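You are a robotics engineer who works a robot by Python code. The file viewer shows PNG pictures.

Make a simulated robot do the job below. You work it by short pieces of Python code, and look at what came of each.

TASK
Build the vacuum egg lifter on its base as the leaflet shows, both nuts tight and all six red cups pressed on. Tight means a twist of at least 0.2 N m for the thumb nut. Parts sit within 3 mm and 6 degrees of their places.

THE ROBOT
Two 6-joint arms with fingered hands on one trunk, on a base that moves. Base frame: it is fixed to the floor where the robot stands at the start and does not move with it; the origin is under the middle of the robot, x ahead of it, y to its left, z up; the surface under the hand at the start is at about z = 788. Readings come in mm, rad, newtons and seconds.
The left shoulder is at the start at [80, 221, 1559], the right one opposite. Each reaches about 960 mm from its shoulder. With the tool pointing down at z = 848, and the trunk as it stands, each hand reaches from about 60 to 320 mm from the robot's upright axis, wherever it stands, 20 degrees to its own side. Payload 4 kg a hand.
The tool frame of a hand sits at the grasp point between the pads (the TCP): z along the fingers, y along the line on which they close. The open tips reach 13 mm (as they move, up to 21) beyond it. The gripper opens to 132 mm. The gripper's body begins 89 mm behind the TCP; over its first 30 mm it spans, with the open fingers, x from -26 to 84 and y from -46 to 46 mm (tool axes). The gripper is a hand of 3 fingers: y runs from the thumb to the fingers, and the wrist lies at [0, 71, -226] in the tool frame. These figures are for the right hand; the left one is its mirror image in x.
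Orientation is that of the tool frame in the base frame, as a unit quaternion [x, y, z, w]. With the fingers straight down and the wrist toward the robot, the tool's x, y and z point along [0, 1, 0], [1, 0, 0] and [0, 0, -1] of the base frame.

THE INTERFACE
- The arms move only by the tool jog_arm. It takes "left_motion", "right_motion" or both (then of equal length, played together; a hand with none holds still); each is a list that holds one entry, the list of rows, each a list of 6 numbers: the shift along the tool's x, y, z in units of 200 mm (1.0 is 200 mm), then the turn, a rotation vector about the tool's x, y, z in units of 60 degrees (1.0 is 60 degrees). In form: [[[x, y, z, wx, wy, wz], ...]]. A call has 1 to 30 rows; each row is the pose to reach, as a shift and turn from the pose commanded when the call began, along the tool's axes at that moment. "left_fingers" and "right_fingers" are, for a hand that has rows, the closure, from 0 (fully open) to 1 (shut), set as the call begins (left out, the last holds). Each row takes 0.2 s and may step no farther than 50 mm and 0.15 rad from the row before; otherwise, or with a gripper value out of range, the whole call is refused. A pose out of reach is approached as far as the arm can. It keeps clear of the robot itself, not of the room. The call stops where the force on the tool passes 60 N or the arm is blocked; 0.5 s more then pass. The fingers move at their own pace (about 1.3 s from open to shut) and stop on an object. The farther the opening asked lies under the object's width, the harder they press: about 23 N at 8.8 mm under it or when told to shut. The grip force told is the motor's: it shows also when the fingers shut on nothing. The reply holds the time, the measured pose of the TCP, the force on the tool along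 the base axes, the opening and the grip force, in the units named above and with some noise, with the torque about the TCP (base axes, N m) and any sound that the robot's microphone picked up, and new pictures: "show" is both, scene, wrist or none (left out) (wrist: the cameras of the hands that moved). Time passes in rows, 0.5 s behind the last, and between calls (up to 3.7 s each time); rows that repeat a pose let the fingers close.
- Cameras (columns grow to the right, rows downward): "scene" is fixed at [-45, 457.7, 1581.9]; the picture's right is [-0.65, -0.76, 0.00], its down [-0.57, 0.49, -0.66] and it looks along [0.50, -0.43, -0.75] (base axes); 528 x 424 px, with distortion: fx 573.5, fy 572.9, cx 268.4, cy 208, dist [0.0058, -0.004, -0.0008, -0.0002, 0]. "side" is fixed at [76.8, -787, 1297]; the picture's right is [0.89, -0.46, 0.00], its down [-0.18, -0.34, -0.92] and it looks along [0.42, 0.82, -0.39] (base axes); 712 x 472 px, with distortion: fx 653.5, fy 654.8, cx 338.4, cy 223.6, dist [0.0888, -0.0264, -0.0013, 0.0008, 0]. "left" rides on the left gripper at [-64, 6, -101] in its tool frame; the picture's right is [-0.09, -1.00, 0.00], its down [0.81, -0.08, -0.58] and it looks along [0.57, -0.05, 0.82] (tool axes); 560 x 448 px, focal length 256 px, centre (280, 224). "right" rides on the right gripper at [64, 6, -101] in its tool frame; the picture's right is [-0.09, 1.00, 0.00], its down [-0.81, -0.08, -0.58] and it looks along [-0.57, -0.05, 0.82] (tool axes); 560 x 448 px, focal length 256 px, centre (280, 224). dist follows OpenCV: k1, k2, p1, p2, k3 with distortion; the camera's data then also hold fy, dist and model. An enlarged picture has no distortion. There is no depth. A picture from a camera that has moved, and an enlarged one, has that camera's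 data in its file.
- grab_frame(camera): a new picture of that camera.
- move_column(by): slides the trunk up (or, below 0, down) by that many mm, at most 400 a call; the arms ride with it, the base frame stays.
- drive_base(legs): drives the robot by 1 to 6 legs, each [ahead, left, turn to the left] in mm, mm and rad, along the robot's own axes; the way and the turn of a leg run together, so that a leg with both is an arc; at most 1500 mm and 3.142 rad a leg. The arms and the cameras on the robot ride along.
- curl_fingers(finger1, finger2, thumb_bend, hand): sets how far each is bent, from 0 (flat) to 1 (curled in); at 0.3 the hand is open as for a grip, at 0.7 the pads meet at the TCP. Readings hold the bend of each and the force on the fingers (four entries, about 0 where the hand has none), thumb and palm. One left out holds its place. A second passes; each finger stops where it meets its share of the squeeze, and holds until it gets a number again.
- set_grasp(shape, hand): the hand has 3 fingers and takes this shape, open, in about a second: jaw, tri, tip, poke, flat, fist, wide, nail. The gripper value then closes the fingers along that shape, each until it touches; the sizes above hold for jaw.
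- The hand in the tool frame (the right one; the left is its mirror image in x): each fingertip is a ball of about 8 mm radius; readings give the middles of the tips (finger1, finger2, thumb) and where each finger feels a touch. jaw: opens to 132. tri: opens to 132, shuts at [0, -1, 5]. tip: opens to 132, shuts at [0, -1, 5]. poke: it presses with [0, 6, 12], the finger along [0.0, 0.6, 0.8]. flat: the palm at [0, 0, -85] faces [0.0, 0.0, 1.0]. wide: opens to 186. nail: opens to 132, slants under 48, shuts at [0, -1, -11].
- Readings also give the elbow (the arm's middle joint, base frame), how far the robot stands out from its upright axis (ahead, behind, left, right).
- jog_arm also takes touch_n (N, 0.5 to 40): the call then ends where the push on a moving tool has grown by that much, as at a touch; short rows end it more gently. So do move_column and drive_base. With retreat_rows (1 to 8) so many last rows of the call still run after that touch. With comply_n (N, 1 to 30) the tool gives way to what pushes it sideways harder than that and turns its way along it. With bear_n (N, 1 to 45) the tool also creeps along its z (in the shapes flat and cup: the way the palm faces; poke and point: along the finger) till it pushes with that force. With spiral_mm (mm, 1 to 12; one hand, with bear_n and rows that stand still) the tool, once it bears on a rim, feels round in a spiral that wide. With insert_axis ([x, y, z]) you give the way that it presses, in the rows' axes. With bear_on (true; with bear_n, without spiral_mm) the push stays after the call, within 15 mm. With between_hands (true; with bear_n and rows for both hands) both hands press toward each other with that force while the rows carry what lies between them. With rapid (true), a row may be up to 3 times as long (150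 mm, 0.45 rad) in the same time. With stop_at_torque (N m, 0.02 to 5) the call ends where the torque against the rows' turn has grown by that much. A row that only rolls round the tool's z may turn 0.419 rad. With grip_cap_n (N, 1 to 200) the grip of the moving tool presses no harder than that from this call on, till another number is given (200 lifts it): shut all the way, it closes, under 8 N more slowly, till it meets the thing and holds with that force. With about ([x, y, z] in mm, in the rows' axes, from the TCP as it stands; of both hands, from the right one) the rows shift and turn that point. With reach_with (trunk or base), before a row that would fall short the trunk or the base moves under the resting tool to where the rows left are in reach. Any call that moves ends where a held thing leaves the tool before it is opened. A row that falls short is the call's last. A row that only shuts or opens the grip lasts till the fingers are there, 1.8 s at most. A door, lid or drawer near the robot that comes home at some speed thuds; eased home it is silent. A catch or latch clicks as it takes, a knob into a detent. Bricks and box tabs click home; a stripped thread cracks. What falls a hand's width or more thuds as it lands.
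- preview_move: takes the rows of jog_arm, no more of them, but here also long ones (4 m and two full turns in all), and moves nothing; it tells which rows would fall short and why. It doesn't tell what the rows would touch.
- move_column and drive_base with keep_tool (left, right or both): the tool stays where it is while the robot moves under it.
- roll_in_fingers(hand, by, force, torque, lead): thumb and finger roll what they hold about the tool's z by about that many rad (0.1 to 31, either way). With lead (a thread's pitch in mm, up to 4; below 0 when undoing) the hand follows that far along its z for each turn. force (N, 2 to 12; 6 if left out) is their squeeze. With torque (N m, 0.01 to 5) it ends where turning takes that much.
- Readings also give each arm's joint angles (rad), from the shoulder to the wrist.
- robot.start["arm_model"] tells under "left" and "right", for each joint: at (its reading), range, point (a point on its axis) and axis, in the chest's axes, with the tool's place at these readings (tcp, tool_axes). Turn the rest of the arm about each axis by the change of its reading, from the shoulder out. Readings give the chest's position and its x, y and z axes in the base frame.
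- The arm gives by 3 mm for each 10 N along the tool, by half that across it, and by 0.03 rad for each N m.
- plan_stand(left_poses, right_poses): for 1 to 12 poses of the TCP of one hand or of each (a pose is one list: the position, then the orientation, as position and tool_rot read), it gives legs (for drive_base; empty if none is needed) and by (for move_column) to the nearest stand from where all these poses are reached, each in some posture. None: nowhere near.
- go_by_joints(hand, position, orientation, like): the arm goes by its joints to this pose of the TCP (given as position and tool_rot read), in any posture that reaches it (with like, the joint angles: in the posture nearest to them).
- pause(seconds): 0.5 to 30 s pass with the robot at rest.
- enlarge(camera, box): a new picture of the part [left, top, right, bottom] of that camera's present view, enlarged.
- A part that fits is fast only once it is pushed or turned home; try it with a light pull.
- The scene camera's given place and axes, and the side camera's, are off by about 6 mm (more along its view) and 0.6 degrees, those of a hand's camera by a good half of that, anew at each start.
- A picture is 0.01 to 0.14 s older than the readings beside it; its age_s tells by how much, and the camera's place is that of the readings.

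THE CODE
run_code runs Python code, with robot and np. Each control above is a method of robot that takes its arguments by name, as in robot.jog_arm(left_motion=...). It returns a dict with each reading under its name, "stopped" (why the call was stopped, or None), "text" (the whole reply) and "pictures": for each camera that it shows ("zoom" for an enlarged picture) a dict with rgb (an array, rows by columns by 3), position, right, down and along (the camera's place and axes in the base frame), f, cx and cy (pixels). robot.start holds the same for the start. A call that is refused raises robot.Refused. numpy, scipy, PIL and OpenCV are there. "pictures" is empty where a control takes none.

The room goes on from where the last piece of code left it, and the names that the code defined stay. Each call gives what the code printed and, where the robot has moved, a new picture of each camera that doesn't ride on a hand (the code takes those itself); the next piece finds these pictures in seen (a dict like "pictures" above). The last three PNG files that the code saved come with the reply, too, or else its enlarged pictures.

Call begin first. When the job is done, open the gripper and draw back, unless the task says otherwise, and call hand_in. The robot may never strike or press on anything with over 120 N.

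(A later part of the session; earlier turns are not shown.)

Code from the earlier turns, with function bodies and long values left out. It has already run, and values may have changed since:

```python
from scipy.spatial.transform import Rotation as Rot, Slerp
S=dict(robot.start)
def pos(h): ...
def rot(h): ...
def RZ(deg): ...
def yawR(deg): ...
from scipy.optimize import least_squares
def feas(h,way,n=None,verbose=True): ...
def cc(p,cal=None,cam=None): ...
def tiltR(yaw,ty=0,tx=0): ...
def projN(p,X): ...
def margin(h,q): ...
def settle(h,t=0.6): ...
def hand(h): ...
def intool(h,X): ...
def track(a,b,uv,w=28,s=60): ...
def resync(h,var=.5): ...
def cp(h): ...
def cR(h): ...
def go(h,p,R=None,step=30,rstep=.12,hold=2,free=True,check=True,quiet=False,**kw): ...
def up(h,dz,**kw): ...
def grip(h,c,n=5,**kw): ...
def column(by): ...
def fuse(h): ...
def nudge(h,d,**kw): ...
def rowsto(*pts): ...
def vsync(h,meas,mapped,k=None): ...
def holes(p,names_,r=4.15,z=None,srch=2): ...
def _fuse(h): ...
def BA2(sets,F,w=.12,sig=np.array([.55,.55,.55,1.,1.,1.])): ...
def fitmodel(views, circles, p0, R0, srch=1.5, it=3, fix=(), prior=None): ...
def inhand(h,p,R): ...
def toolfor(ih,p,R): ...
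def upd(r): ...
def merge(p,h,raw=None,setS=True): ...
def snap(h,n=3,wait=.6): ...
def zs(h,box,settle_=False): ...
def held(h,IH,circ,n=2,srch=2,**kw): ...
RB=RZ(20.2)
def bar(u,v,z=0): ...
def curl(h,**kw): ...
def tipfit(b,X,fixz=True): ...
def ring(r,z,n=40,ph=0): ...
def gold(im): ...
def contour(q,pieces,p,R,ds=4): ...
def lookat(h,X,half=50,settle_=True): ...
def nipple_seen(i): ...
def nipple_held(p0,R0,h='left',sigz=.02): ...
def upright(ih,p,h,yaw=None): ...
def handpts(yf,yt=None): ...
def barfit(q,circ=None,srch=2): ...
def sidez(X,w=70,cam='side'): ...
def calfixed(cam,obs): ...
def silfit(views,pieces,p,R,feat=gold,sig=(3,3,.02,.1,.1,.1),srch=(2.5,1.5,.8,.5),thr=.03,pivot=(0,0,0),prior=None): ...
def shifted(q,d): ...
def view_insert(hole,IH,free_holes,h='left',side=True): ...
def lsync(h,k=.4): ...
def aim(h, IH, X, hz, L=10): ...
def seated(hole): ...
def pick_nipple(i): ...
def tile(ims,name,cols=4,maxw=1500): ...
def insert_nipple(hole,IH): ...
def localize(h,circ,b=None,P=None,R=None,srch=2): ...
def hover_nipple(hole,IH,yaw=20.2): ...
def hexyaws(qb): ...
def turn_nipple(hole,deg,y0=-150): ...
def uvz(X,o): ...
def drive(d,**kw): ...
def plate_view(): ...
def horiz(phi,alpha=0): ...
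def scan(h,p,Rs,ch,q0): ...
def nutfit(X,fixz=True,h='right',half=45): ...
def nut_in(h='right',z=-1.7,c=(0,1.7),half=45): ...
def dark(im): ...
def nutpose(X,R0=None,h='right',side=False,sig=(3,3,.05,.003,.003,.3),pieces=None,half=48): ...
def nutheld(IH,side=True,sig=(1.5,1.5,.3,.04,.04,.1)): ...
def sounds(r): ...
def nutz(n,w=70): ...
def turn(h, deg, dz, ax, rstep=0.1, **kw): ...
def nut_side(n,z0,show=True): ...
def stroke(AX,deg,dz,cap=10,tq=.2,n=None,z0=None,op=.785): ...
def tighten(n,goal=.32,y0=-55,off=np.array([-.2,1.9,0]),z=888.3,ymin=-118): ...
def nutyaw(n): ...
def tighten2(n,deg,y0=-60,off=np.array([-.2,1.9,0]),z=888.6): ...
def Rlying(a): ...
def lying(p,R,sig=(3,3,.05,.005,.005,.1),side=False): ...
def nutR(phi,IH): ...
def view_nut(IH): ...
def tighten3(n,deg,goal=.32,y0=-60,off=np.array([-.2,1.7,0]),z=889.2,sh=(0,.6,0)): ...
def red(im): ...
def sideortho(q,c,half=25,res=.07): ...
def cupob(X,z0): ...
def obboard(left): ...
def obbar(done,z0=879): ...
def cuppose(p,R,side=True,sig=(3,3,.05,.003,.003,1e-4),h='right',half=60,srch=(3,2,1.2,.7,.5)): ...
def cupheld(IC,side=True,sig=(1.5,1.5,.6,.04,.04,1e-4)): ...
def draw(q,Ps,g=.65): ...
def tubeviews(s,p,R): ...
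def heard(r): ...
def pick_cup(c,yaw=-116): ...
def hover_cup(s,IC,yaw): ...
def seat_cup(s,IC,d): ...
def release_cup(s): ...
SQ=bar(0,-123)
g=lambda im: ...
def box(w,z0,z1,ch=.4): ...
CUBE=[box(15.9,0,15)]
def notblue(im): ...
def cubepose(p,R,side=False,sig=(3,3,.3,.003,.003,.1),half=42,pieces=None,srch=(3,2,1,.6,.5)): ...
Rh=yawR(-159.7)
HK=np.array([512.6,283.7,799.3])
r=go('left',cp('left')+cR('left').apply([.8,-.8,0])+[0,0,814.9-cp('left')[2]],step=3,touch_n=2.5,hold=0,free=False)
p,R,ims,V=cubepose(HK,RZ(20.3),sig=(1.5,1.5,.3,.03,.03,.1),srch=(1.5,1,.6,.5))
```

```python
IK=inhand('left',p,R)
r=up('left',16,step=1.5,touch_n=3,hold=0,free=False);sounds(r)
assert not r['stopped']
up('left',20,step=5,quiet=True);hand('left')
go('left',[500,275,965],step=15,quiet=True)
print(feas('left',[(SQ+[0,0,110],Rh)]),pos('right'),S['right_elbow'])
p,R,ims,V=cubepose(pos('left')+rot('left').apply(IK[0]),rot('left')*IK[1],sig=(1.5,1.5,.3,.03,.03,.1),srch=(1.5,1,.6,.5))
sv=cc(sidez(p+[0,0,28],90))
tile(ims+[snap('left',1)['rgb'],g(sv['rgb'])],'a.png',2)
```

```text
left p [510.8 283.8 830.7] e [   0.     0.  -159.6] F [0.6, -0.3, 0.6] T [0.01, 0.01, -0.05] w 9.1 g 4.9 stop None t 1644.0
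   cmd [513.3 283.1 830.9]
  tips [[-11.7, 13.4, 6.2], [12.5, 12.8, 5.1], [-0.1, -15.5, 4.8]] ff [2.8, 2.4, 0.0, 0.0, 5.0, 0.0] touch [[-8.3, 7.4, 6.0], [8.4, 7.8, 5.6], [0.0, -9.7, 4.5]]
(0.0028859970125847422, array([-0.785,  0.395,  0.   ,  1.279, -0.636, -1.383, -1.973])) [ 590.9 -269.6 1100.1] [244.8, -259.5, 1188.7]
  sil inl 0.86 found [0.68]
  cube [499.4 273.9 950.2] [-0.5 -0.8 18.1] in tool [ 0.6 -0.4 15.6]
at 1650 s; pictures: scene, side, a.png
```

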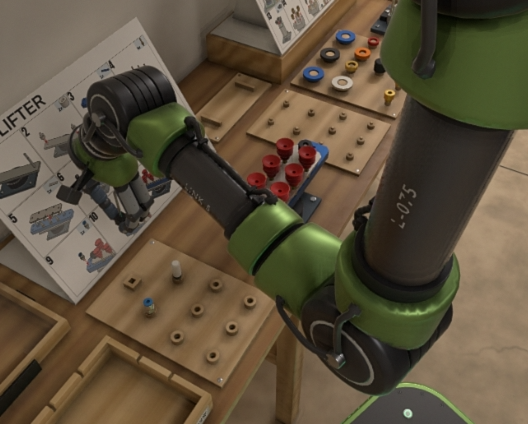

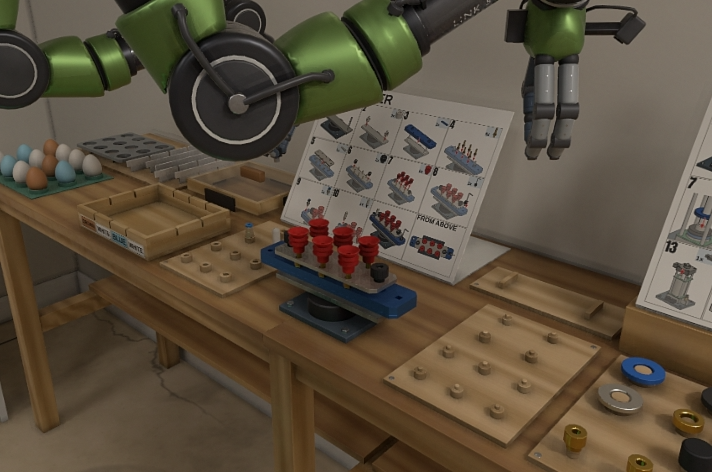

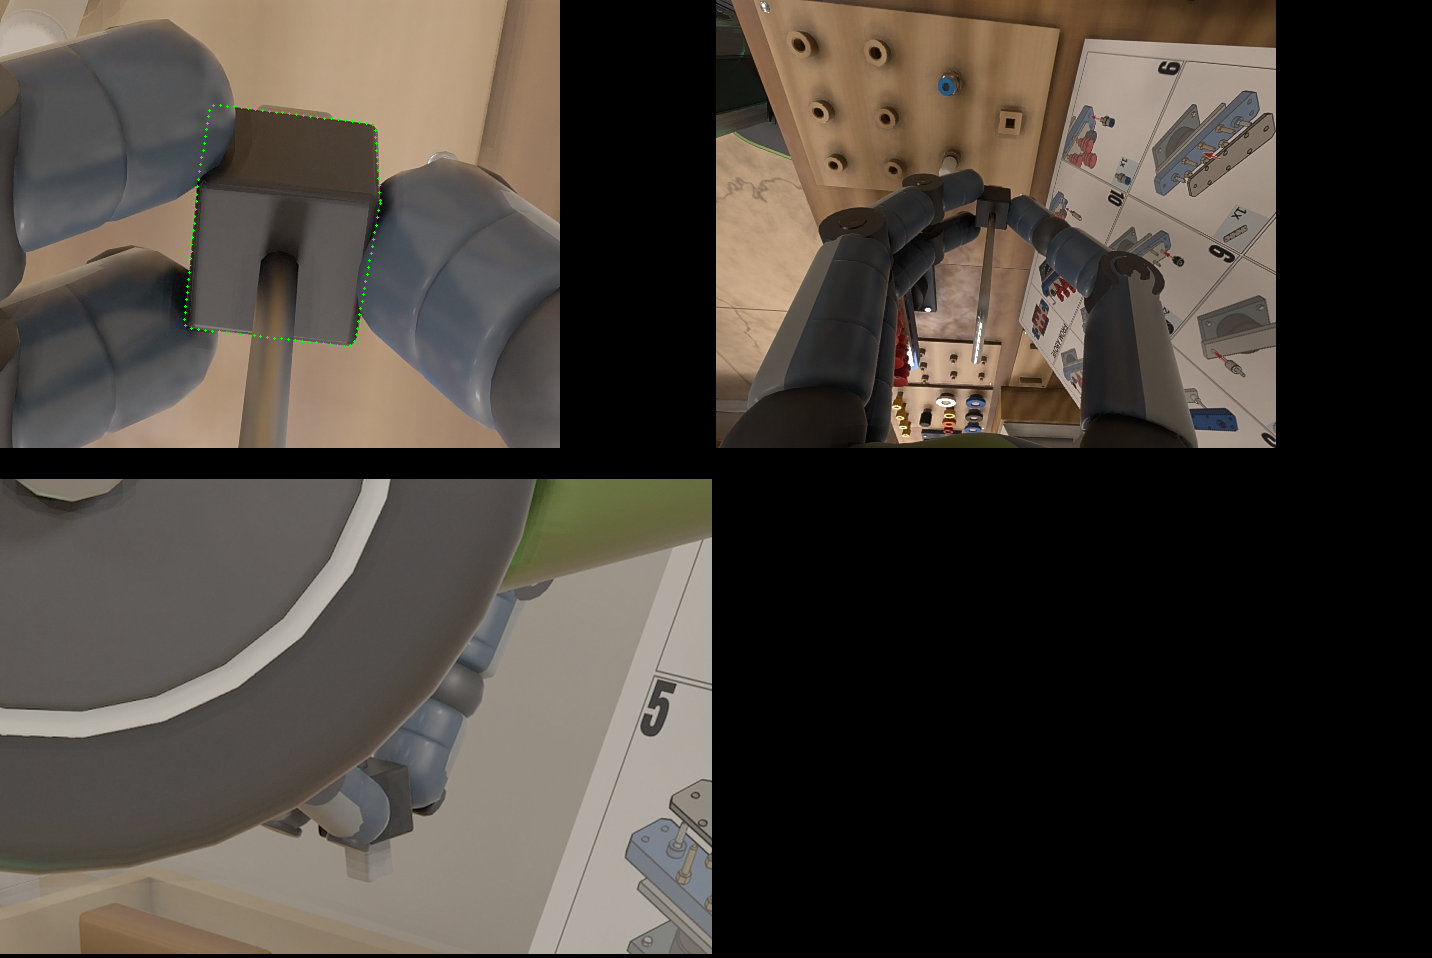

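```python
for cand in([500,-430,1080],[520,-420,1060]):
    for y in(-130,-140,-150):
        w,q=feas('right',[(np.array(cand,float),tiltR(y))],verbose=False);print(cand,y,round(w,1),round(margin('right',q),2))
go('right',[500,-430,1080],tiltR(-140),step=30);print(S['right_elbow'])
IK=inhand('left',p,R) if False else IK
go('left',[440,120,975],step=25,quiet=True)
go('left',[*SQ[:2],960],step=25);print(S['left_elbow'])
p,R,ims,V=cubepose(pos('left')+rot('left').apply(IK[0]),rot('left')*IK[1],sig=(1.5,1.5,.3,.03,.03,.1),srch=(1.5,1,.6,.5))
IK=inhand('left',p,R)
sv=cc(sidez(p+[0,0,28],130))
tile(ims+[snap('left',1)['rgb'],g(sv['rgb'])],'a.png',2)
```

```text
[500, -430, 1080] -130 0.0 0.12
[500, -430, 1080] -140 0.0 0.21
[500, -430, 1080] -150 0.0 0.3
[520, -420, 1060] -130 0.0 0.19
[520, -420, 1060] -140 0.0 0.28
[520, -420, 1060] -150 0.0 0.37
right p [ 499.4 -429.4 1079.3] e [  -0.2   -0.5 -140.1] F [0.0, -0.2, -0.2] T [0.0, -0.01, -0.01] w 35.7 g 0.1 stop None t 1652.6
   cmd [ 499.9 -429.9 1079.9]
[183.8, -296.2, 1171.5]
left p [ 510.9 -125.2  958.9] e [  -0.1    0.1 -159.8] F [0.6, -0.1, 1.1] T [0.01, -0.01, 0.01] w 10.7 g 4.7 stop None t 1659.4
   cmd [ 512.1 -125.   959.9]
[201.5, 97.1, 1190.2]
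  sil inl 0.75 found [0.64]
  cube [ 511.1 -124.1  943.4] [ 0.7  0.  18.4] in tool [-0.5 -0.3 14.8]
at 1661 s; pictures: scene, side, a.png
```

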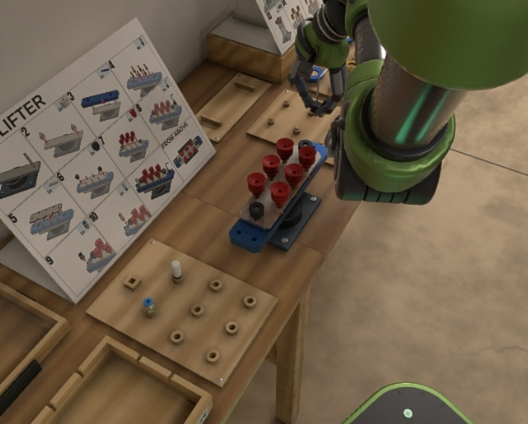

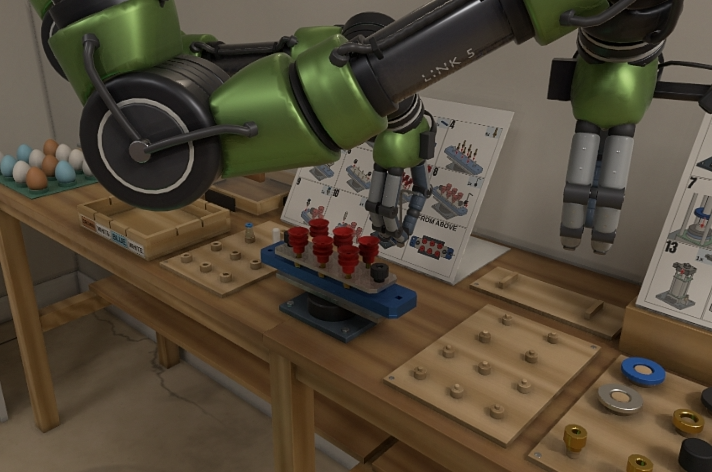

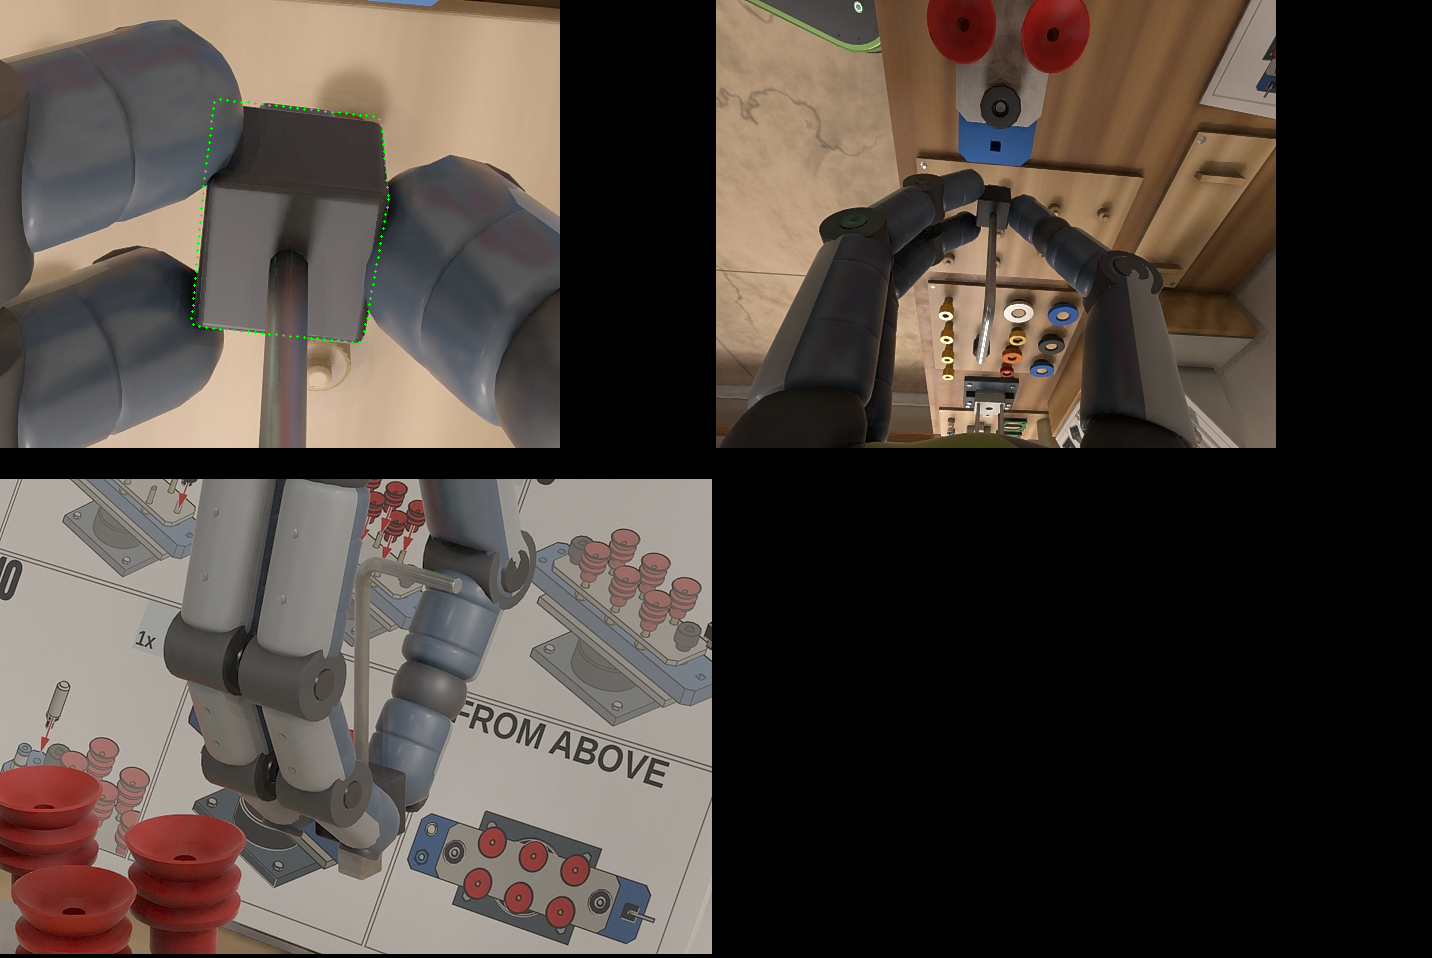

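```python
tp,Rt=toolfor(IK,SQ+[0,0,17],RZ(1.8)*cR('left')*IK[1])
go('left',tp+[0,0,25],Rt,step=10,quiet=True)
r=go('left',tp,Rt,step=3,touch_n=2.5,hold=0);assert not r['stopped']
def seg(a,b,n=12): return np.linspace(a,b,n)
def sq(w,z): 
    a=w/2;c=[[-a,-a,z],[a,-a,z],[a,a,z],[-a,a,z]];return np.vstack([seg(c[i],c[(i+1)%4],int(w)+1) for i in range(4)])
HW,HL=70.,29.
def hookpts(): return np.vstack([sq(15.9,15),sq(15.9,0),sq(8,-10),seg([0,0,15],[0,0,HW],20),seg([0,0,HW],[0,-HL,HW],12)])
def hookview(IK,fit=True):
    settle('left');p,R=pos('left')+rot('left').apply(IK[0]),rot('left')*IK[1]
    V=[lookat('left',p+[0,0,0],50,False),lookat('left',p+R.apply([0,-12,HW]),50,False),cc(sidez(p+[0,0,-5],45)),cc(sidez(p+R.apply([0,-12,HW-8]),45))]
    return p,R,V
p,R,V=hookview(IK)
tile([draw(q,[p+R.apply(hookpts()),SQ+RB.apply(sq(8.5,0))]) for q in V],'a.png',2)
```

```text
left p [ 510.7 -127.3  886.9] e [  -0.4   -0.  -158.2] F [0.1, 0.4, 0.1] T [0.03, 0.0, 0.01] w 9.3 g 5.6 stop None t 1665.0
   cmd [ 511.8 -126.   886.6]
at 1666 s; pictures: scene, side, a.png
```

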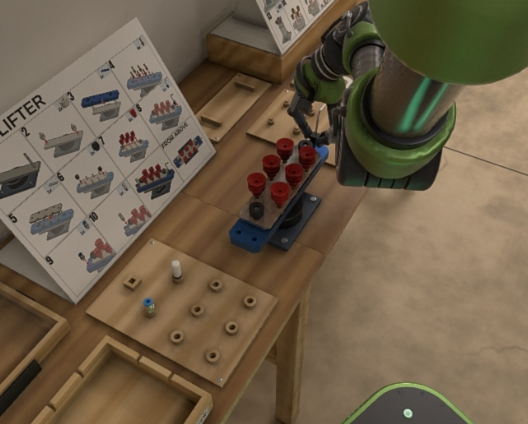

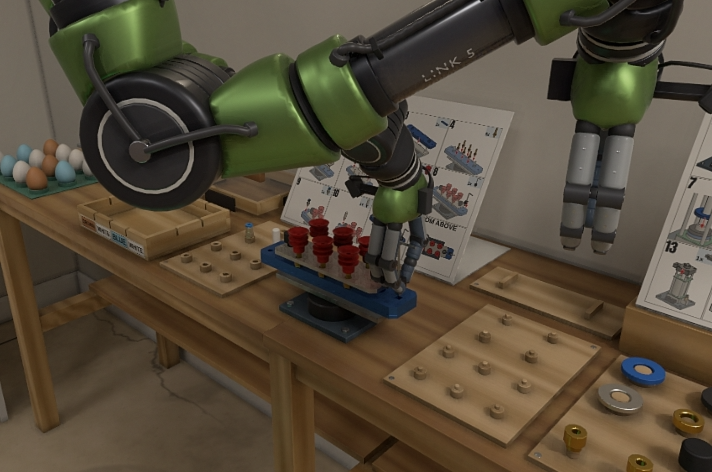

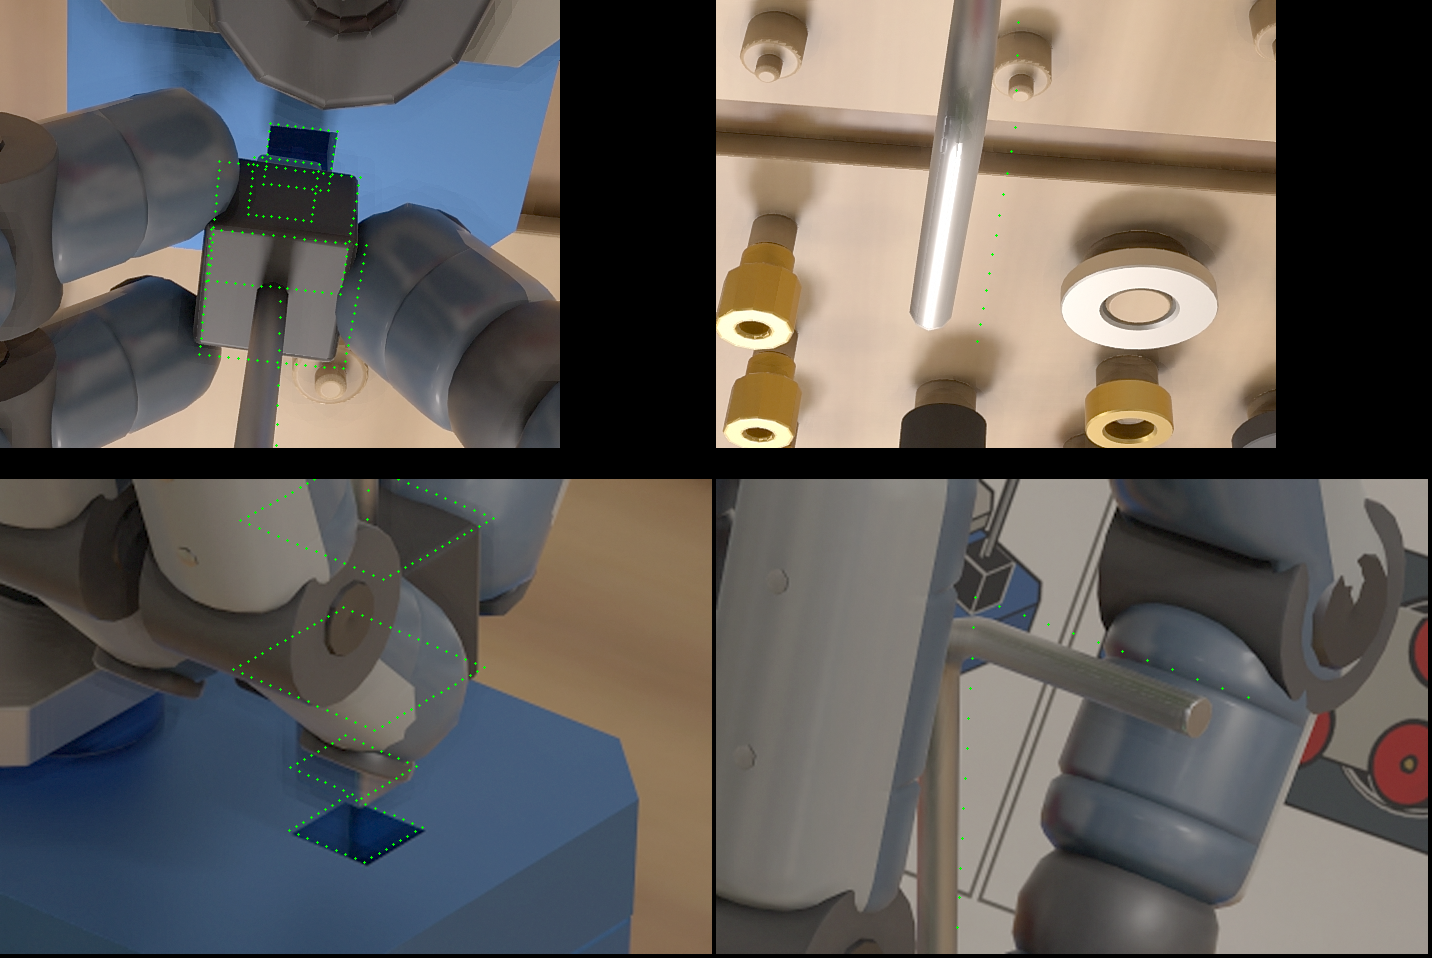

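```python
def fit_hook(V,p0,R0,pts,lines):
    def model(x):
        R=Rot.from_rotvec(x[3:6]/100)*R0;return p0+x[:3],R
    def f(x):
        p,R=model(x);H,L,SL=70+x[6],29+x[7],10+x[8];out=[]
        for k,fn,uv in pts:
            q=V[k];X=p+R.apply(fn(H,L,SL));sc_=q['f']/((X-q['position'])@q['along']);out+=list((projN(q,X[None])[0]-uv)/sc_/.2)
        for k,fa,fb,uv in lines:
            q=V[k];A,B=projN(q,np.array([p+R.apply(fa(H,L,SL)),p+R.apply(fb(H,L,SL))]));n=np.array([B[1]-A[1],A[0]-B[0]]);n/=np.linalg.norm(n)
            sc_=q['f']/((p+R.apply(fb(H,L,SL))-q['position'])@q['along']);out.append((np.array(uv)-A)@n/sc_/.15)
        return np.r_[out,x[:3]/2,x[6:]/3]
    s=least_squares(f,np.zeros(9));p,R=model(s.x);print('res',s.fun.round(1),'dims',(s.x[6:]+[70,29,10]).round(1));return p,R,s.x[6:]+[70,29,10]
a=7.8
pts=[(0,lambda H,L,S_:[-a,a,15],(207,228)),(0,lambda H,L,S_:[a,a,15],(355,241)),(0,lambda H,L,S_:[a,-a,15],(334,361)),(0,lambda H,L,S_:[-a,-a,15],(195,342)),(0,lambda H,L,S_:[a,a,0],(358,177)),
 (1,lambda H,L,S_:[0,-L,H],(213,315)),(3,lambda H,L,S_:[0,-L,H],(481,239)),(2,lambda H,L,S_:[-4,-4,-S_],(362,800-479)),(2,lambda H,L,S_:[4,-4,-S_],(412,778-479))]
W0=lambda H,L,S_:[0,0,15];W1=lambda H,L,S_:[0,0,H];W2=lambda H,L,S_:[0,-L,H]
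lines=[(0,W0,W1,(254,440)),(1,W0,W1,(260,2)),(1,W1,W2,(236,200)),(3,W0,W1,(223,421)),(3,W0,W1,(225,211)),(3,W1,W2,(1030-716,652-479)),(2,lambda H,L,S_:[a,-a,0],lambda H,L,S_:[a,-a,15],(479,600-479))]
p2,R2,dims=fit_hook(V,p,R,pts,lines);HW,HL,SL=dims
print(p2,R2.as_euler('xyz',degrees=True),'lean',np.degrees(R2.apply([0,0,1])[:2]),'tip off',p2+R2.apply([0,0,-SL])-SQ)
tile([draw(q,[p2+R2.apply(hookpts()),SQ+RB.apply(sq(8.5,0))]) for q in V],'a.png',2)
```

```text
res [-0.7 -3.8  1.   0.7 -0.2  1.6 -1.2  1.2 -0.  -0.7  1.1 -1.   1.1 -1.1 -1.2  3.   1.6 -3.   0.  -0.5  1.5 -0.2  0.6 -0.2  0.2 -0.2  0.1 -0.3 -0.2
 -0.5  0.1] dims [69.5 27.6 10.4]
[ 510.536 -126.467  871.687] [ 0.815 -2.585 19.013] lean [-2.178 -1.612] tip off [-1.341 -1.19   6.602]
at 1666 s; pictures: a.png
```

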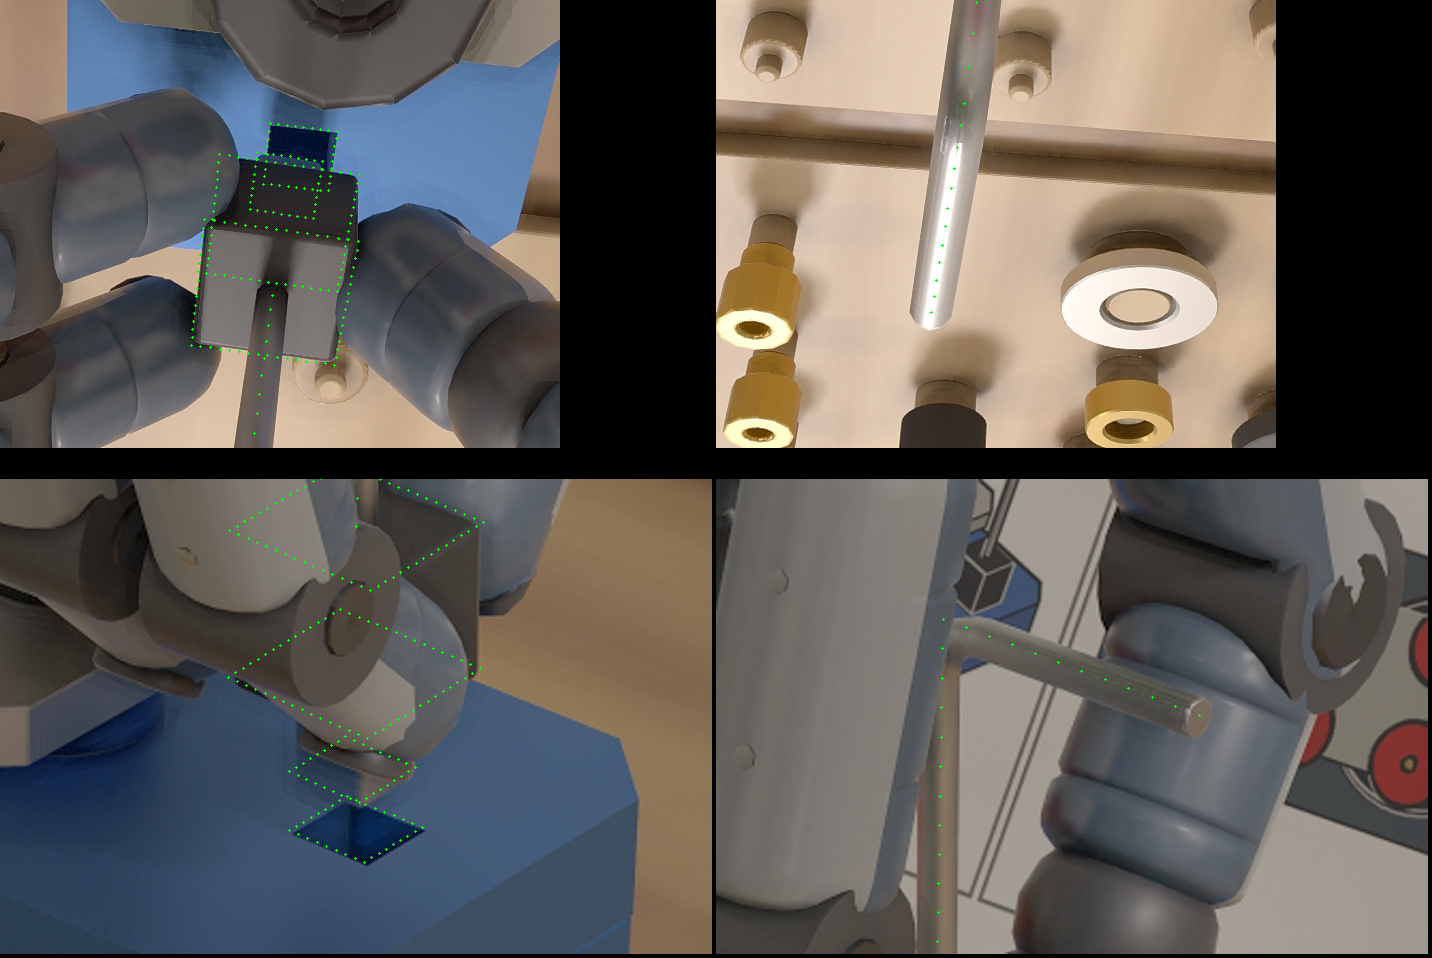

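```python
IK=inhand('left',p2,R2);lsync('left',.4)
def hookpts(): return np.vstack([sq(15.9,15),sq(15.9,0),sq(8,-SL),seg([0,0,15],[0,0,HW],20),seg([0,0,HW],[0,-HL,HW],12)])
tp,Rt=toolfor(IK,SQ+[0,0,SL+2.5],RB)
Rt=Rt*(rot('left').inv()*cR('left'))
r=go('left',tp,Rt,step=1.5,rstep=.02,touch_n=2.5,hold=0,free=False)
p,R,V=hookview(IK);print(R.as_euler('xyz',degrees=True),'tip off',p+R.apply([0,0,-SL])-SQ)
tile([draw(q,[p+R.apply(hookpts()),SQ+RB.apply(sq(8.5,0))]) for q in V],'a.png',2)
```

```text
left p [ 514.4 -124.7  883.3] e [   0.7   -2.4 -156.8] F [0.2, 0.6, 0.3] T [0.0, 0.03, -0.03] w 10.5 g 6.5 stop None t 1666.9
   cmd [ 512.9 -124.8  882.7]
[-0.239  0.029 20.631] tip off [1.672 0.053 3.122]
at 1667 s; pictures: scene, side, a.png
```

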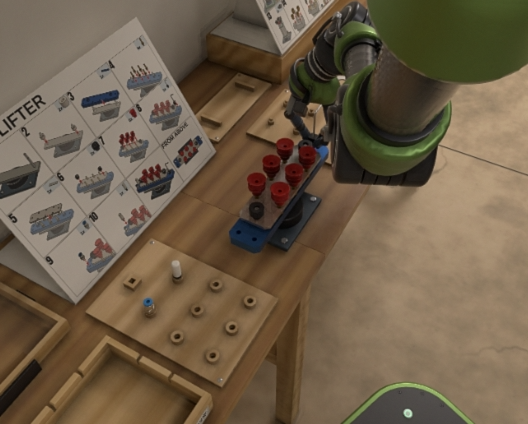

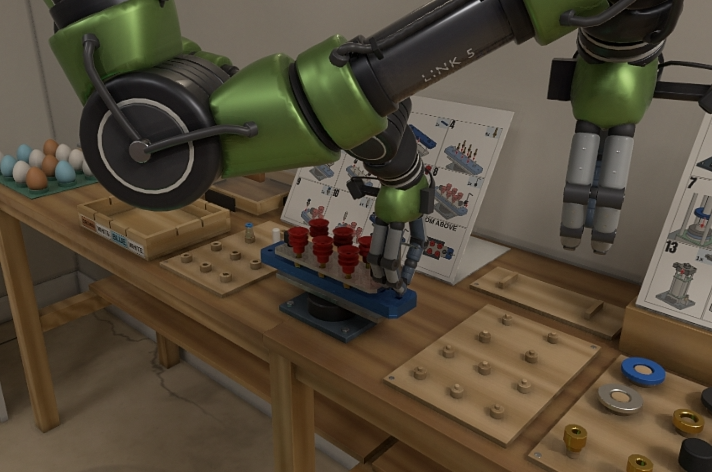

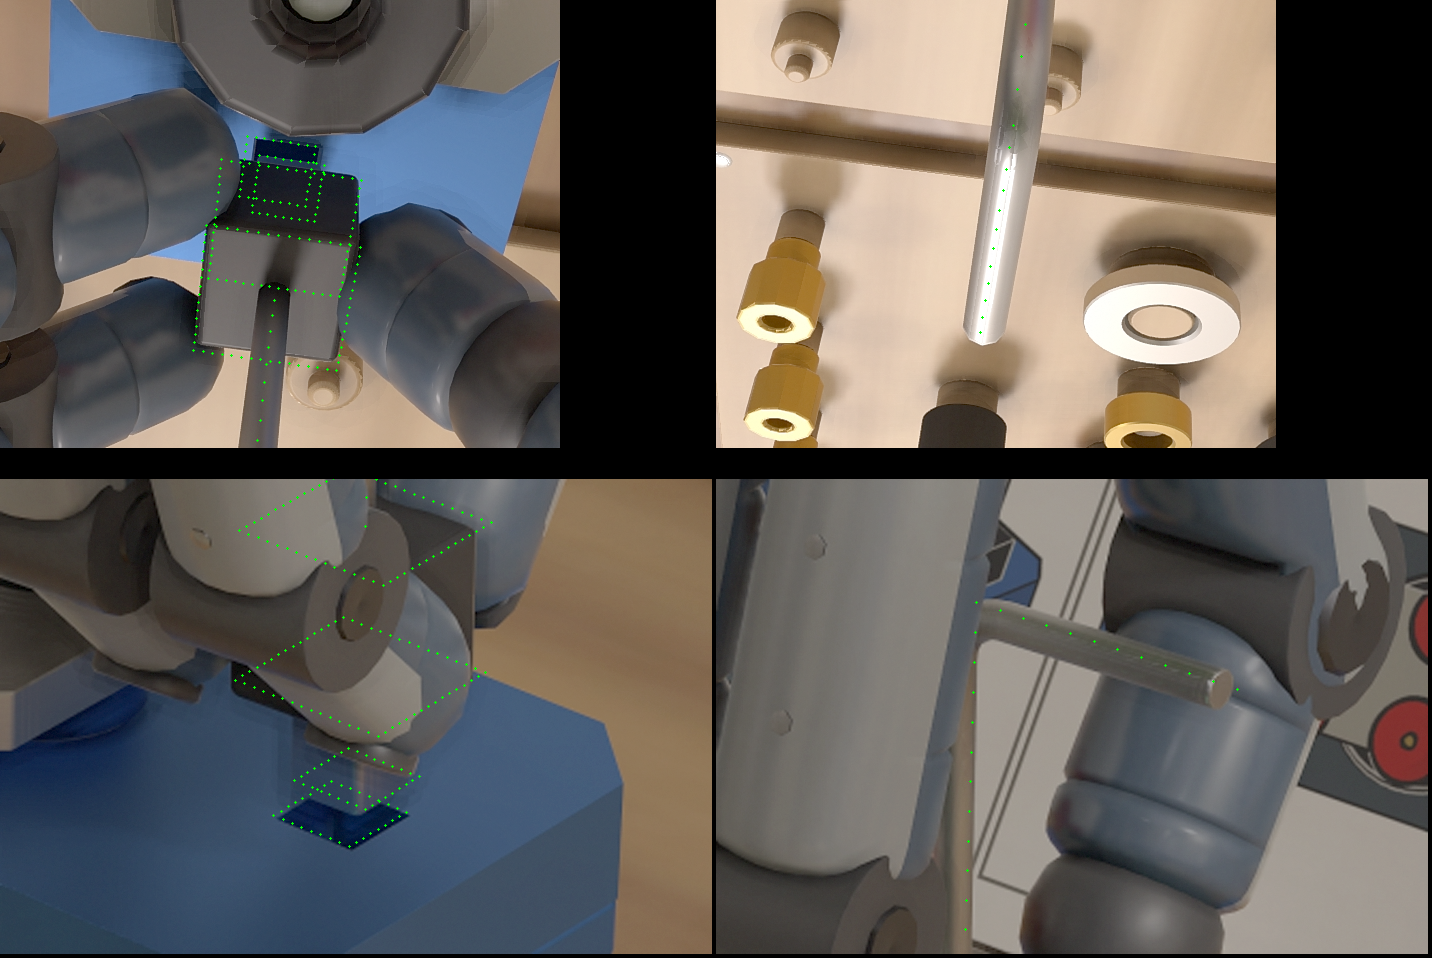

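```python
r=go('left',cp('left')+[-.3,.3,-9],step=1,touch_n=2,hold=0,free=False);sounds(r)
p,R,V=hookview(IK);print(R.as_euler('xyz',degrees=True),'tip off',p+R.apply([0,0,-SL])-SQ,S['left_wrist_force']);hand('left')
tile([draw(q,[p+R.apply(hookpts()),SQ+RB.apply(sq(8.5,0))]) for q in V],'a.png',2)
```

```text
left p [ 512.8 -123.7  876.2] e [   0.8   -2.5 -156.8] F [0.4, -0.7, 0.2] T [-0.02, -0.01, 0.05] w 9.2 g 5.1 stop stopped in row 10 (left hand): the force on the tool changed by as much as was asked; the commanded pose now lies on the row's line, as far along as the tool got t 1670.2
   cmd [ 512.6 -124.5  876.2]
[-0.426 -0.108 20.54 ] tip off [-0.243  1.298 -4.079] [1.5, 0.4, 0.1]
  tips [[-12.2, 10.9, 5.2], [11.9, 11.1, 3.7], [0.3, -12.2, 4.0]] ff [3.3, 2.1, 0.1, 0.0, 4.7, 0.0] touch [[-9.7, 6.8, 4.9], [6.5, 9.2, 3.4], [-1.0, -8.0, 3.8]]
at 1671 s; pictures: scene, side, a.png
```

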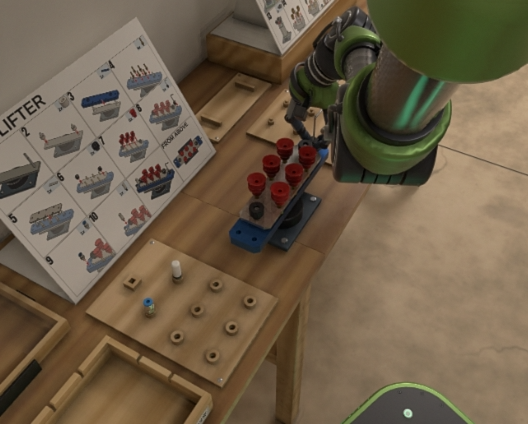

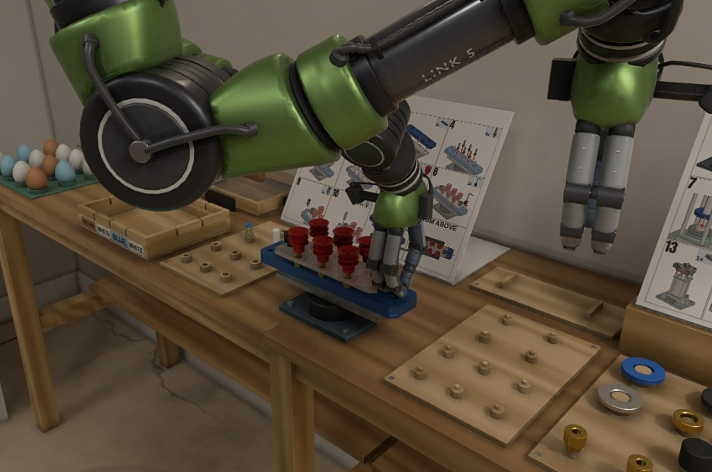

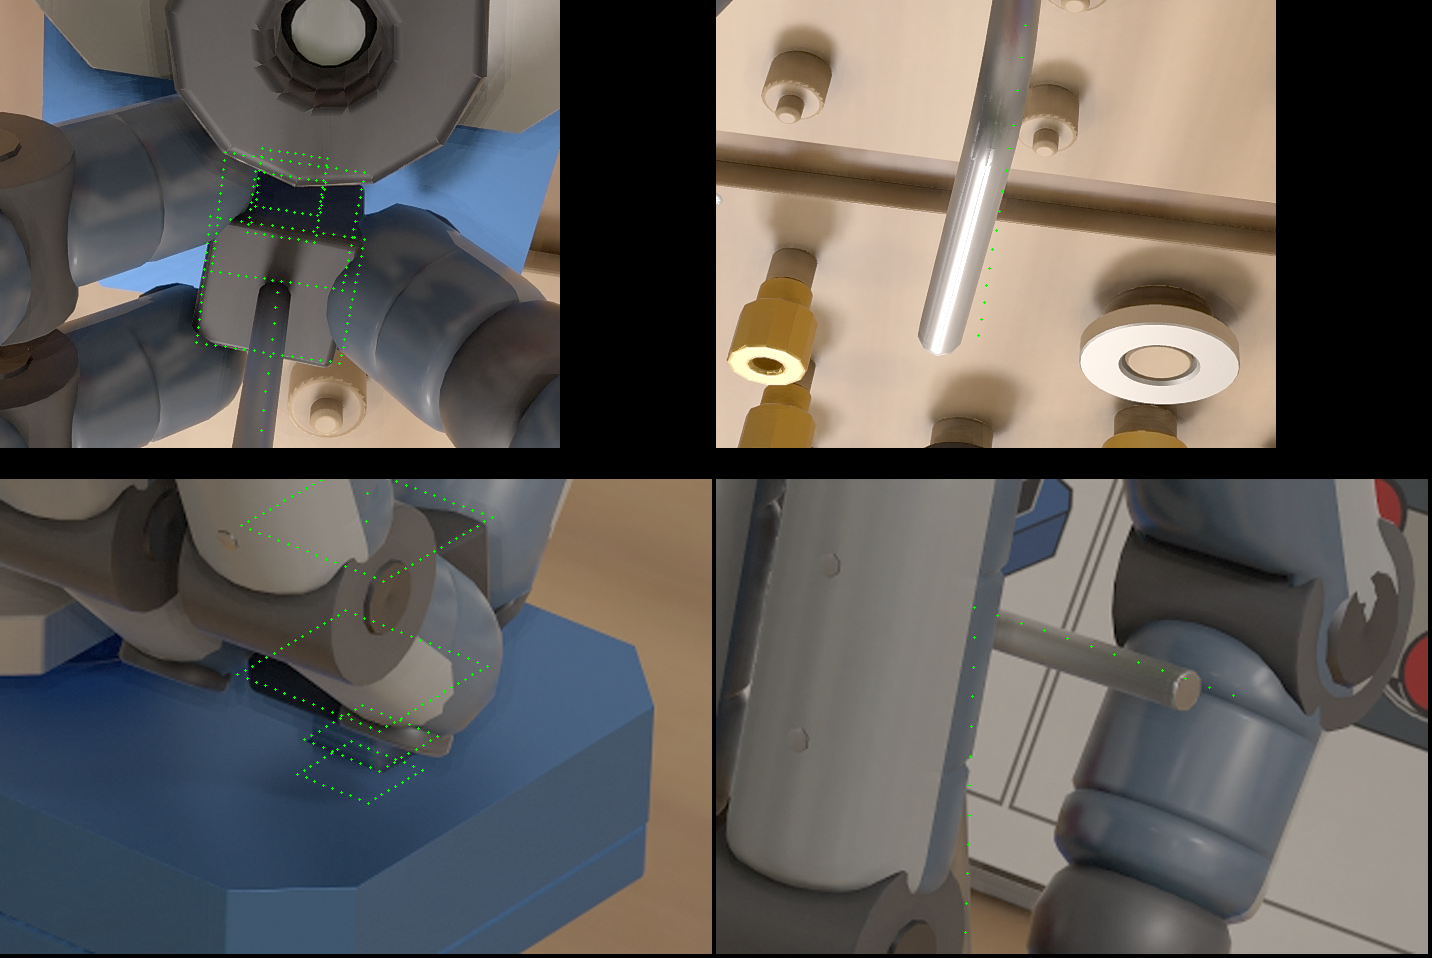

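```python
go('left',cp('left')-.7*np.array([-.347,.938,0]),RZ(2.5)*cR('left'),step=1,rstep=.02,free=False)
r=go('left',cp('left')+[0,0,-5.5],step=.8,touch_n=3,hold=0,free=False);sounds(r)
p,R,V=hookview(IK);print(R.as_euler('xyz',degrees=True),'tip off',p+R.apply([0,0,-SL])-SQ,S['left_wrist_force']);hand('left')
GOAL=SQ+RB.apply(hookpts())
tile([draw(q,[GOAL]) for q in V],'a.png',2)
```

```text
left p [ 513.  -123.6  876.2] e [   0.7   -2.6 -154.3] F [-0.2, 0.7, -0.7] T [0.01, 0.03, -0.01] w 9.6 g 4.1 stop None t 1671.9
   cmd [ 512.9 -125.2  876.2]
left p [ 512.3 -125.   870.9] e [   0.6   -2.5 -154.2] F [1.1, 0.9, 0.8] T [0.02, -0.01, 0.03] w 9.6 g 4.9 stop None t 1673.7
   cmd [ 512.9 -125.2  870.7]
[-0.211 -0.116 23.111] tip off [-0.659 -0.434 -9.379] [2.5, 1.2, 0.1]
  tips [[-12.2, 10.9, 5.2], [11.9, 9.7, 4.3], [0.1, -13.2, 2.9]] ff [3.8, 1.6, 0.1, 0.0, 6.3, 0.0] touch [[-10.4, 7.8, 5.3], [5.8, 8.1, 3.6], [-0.6, -8.6, 3.7]]
at 1674 s; pictures: scene, side, a.png
```

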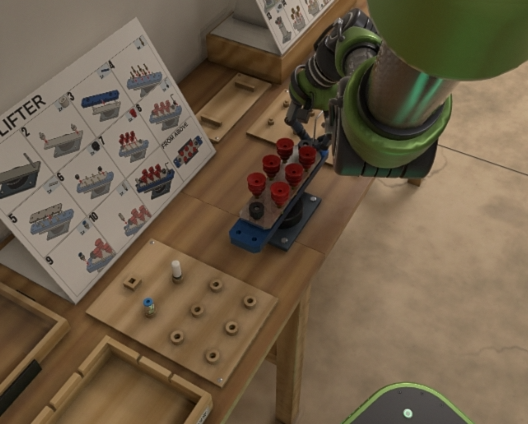

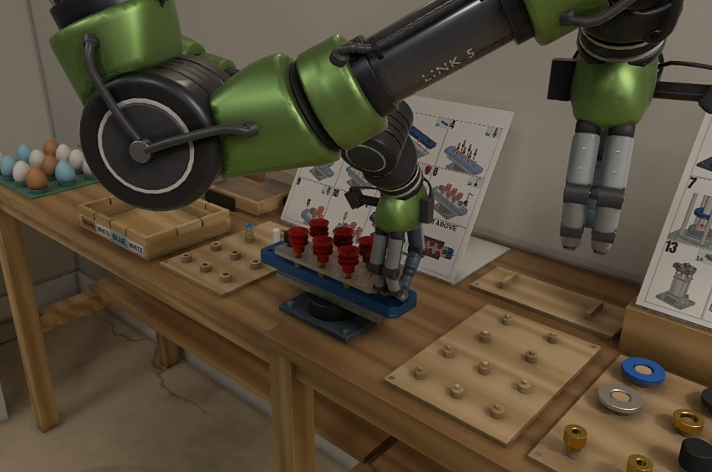

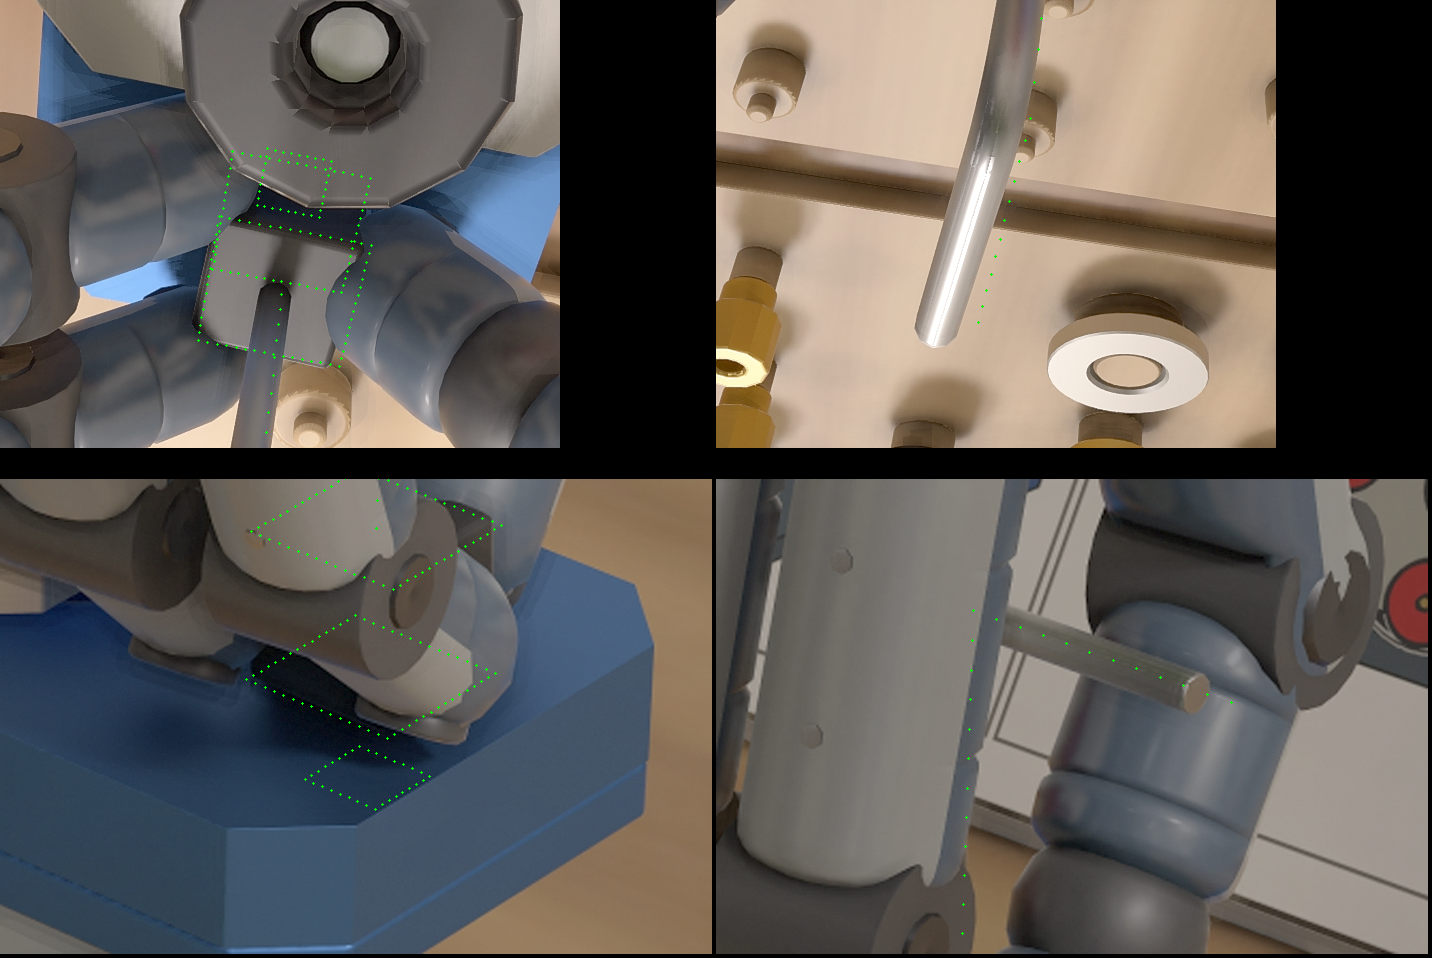

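```python
r=grip('left',.83,n=5);sounds(r)
go('left',SQ+[0,0,18.2]+np.array([.347,-.938,0])*.3,yawR(-159.7),step=1,rstep=.03,free=False)
p,R,V=hookview(inhand('left',SQ,RB));hand('left')
p,R,ims,V2=cubepose(SQ,RB,sig=(1.5,1.5,.3,.01,.01,.1),srch=(1.5,1,.6,.5))
tile([draw(q,[GOAL]) for q in V],'a.png',2)
```

```text
left p [ 512.8 -125.4  870.9] e [   0.6   -2.5 -154.2] F [-0.5, -0.1, 0.7] T [0.03, -0.02, 0.01] w 21.3 g 0.0 stop None t 1676.1
  tips [[-12.0, 19.3, 4.8], [12.0, 17.9, 5.4], [0.4, -19.2, 4.3]] ff [0.1, 0.0, 0.1, 0.1, 0.0, 0.0] touch [[-10.4, 7.8, 5.3], [5.8, 8.1, 3.6], [-0.6, -8.6, 3.7]]
left p [ 512.7 -123.7  872.9] e [   0.2   -0.  -159.6] F [-0.9, 0.0, -0.1] T [-0.01, 0.0, 0.02] w 21.3 g 0.1 stop None t 1677.4
   cmd [ 512.4 -125.3  872.9]
  tips [[-12.0, 19.3, 4.8], [12.0, 17.9, 5.4], [0.4, -19.2, 4.3]] ff [0.1, 0.0, 0.0, 0.0, 0.0, 0.0] touch [[-10.4, 7.8, 5.3], [5.8, 8.1, 3.6], [-0.6, -8.6, 3.7]]
  sil inl 0.95 found [0.69]
  cube [ 512.3 -125.5  854.8] [ 0.   0.  18.1] in tool [ 1.6 -0.2 18.1]
at 1679 s; pictures: scene, side, a.png
```

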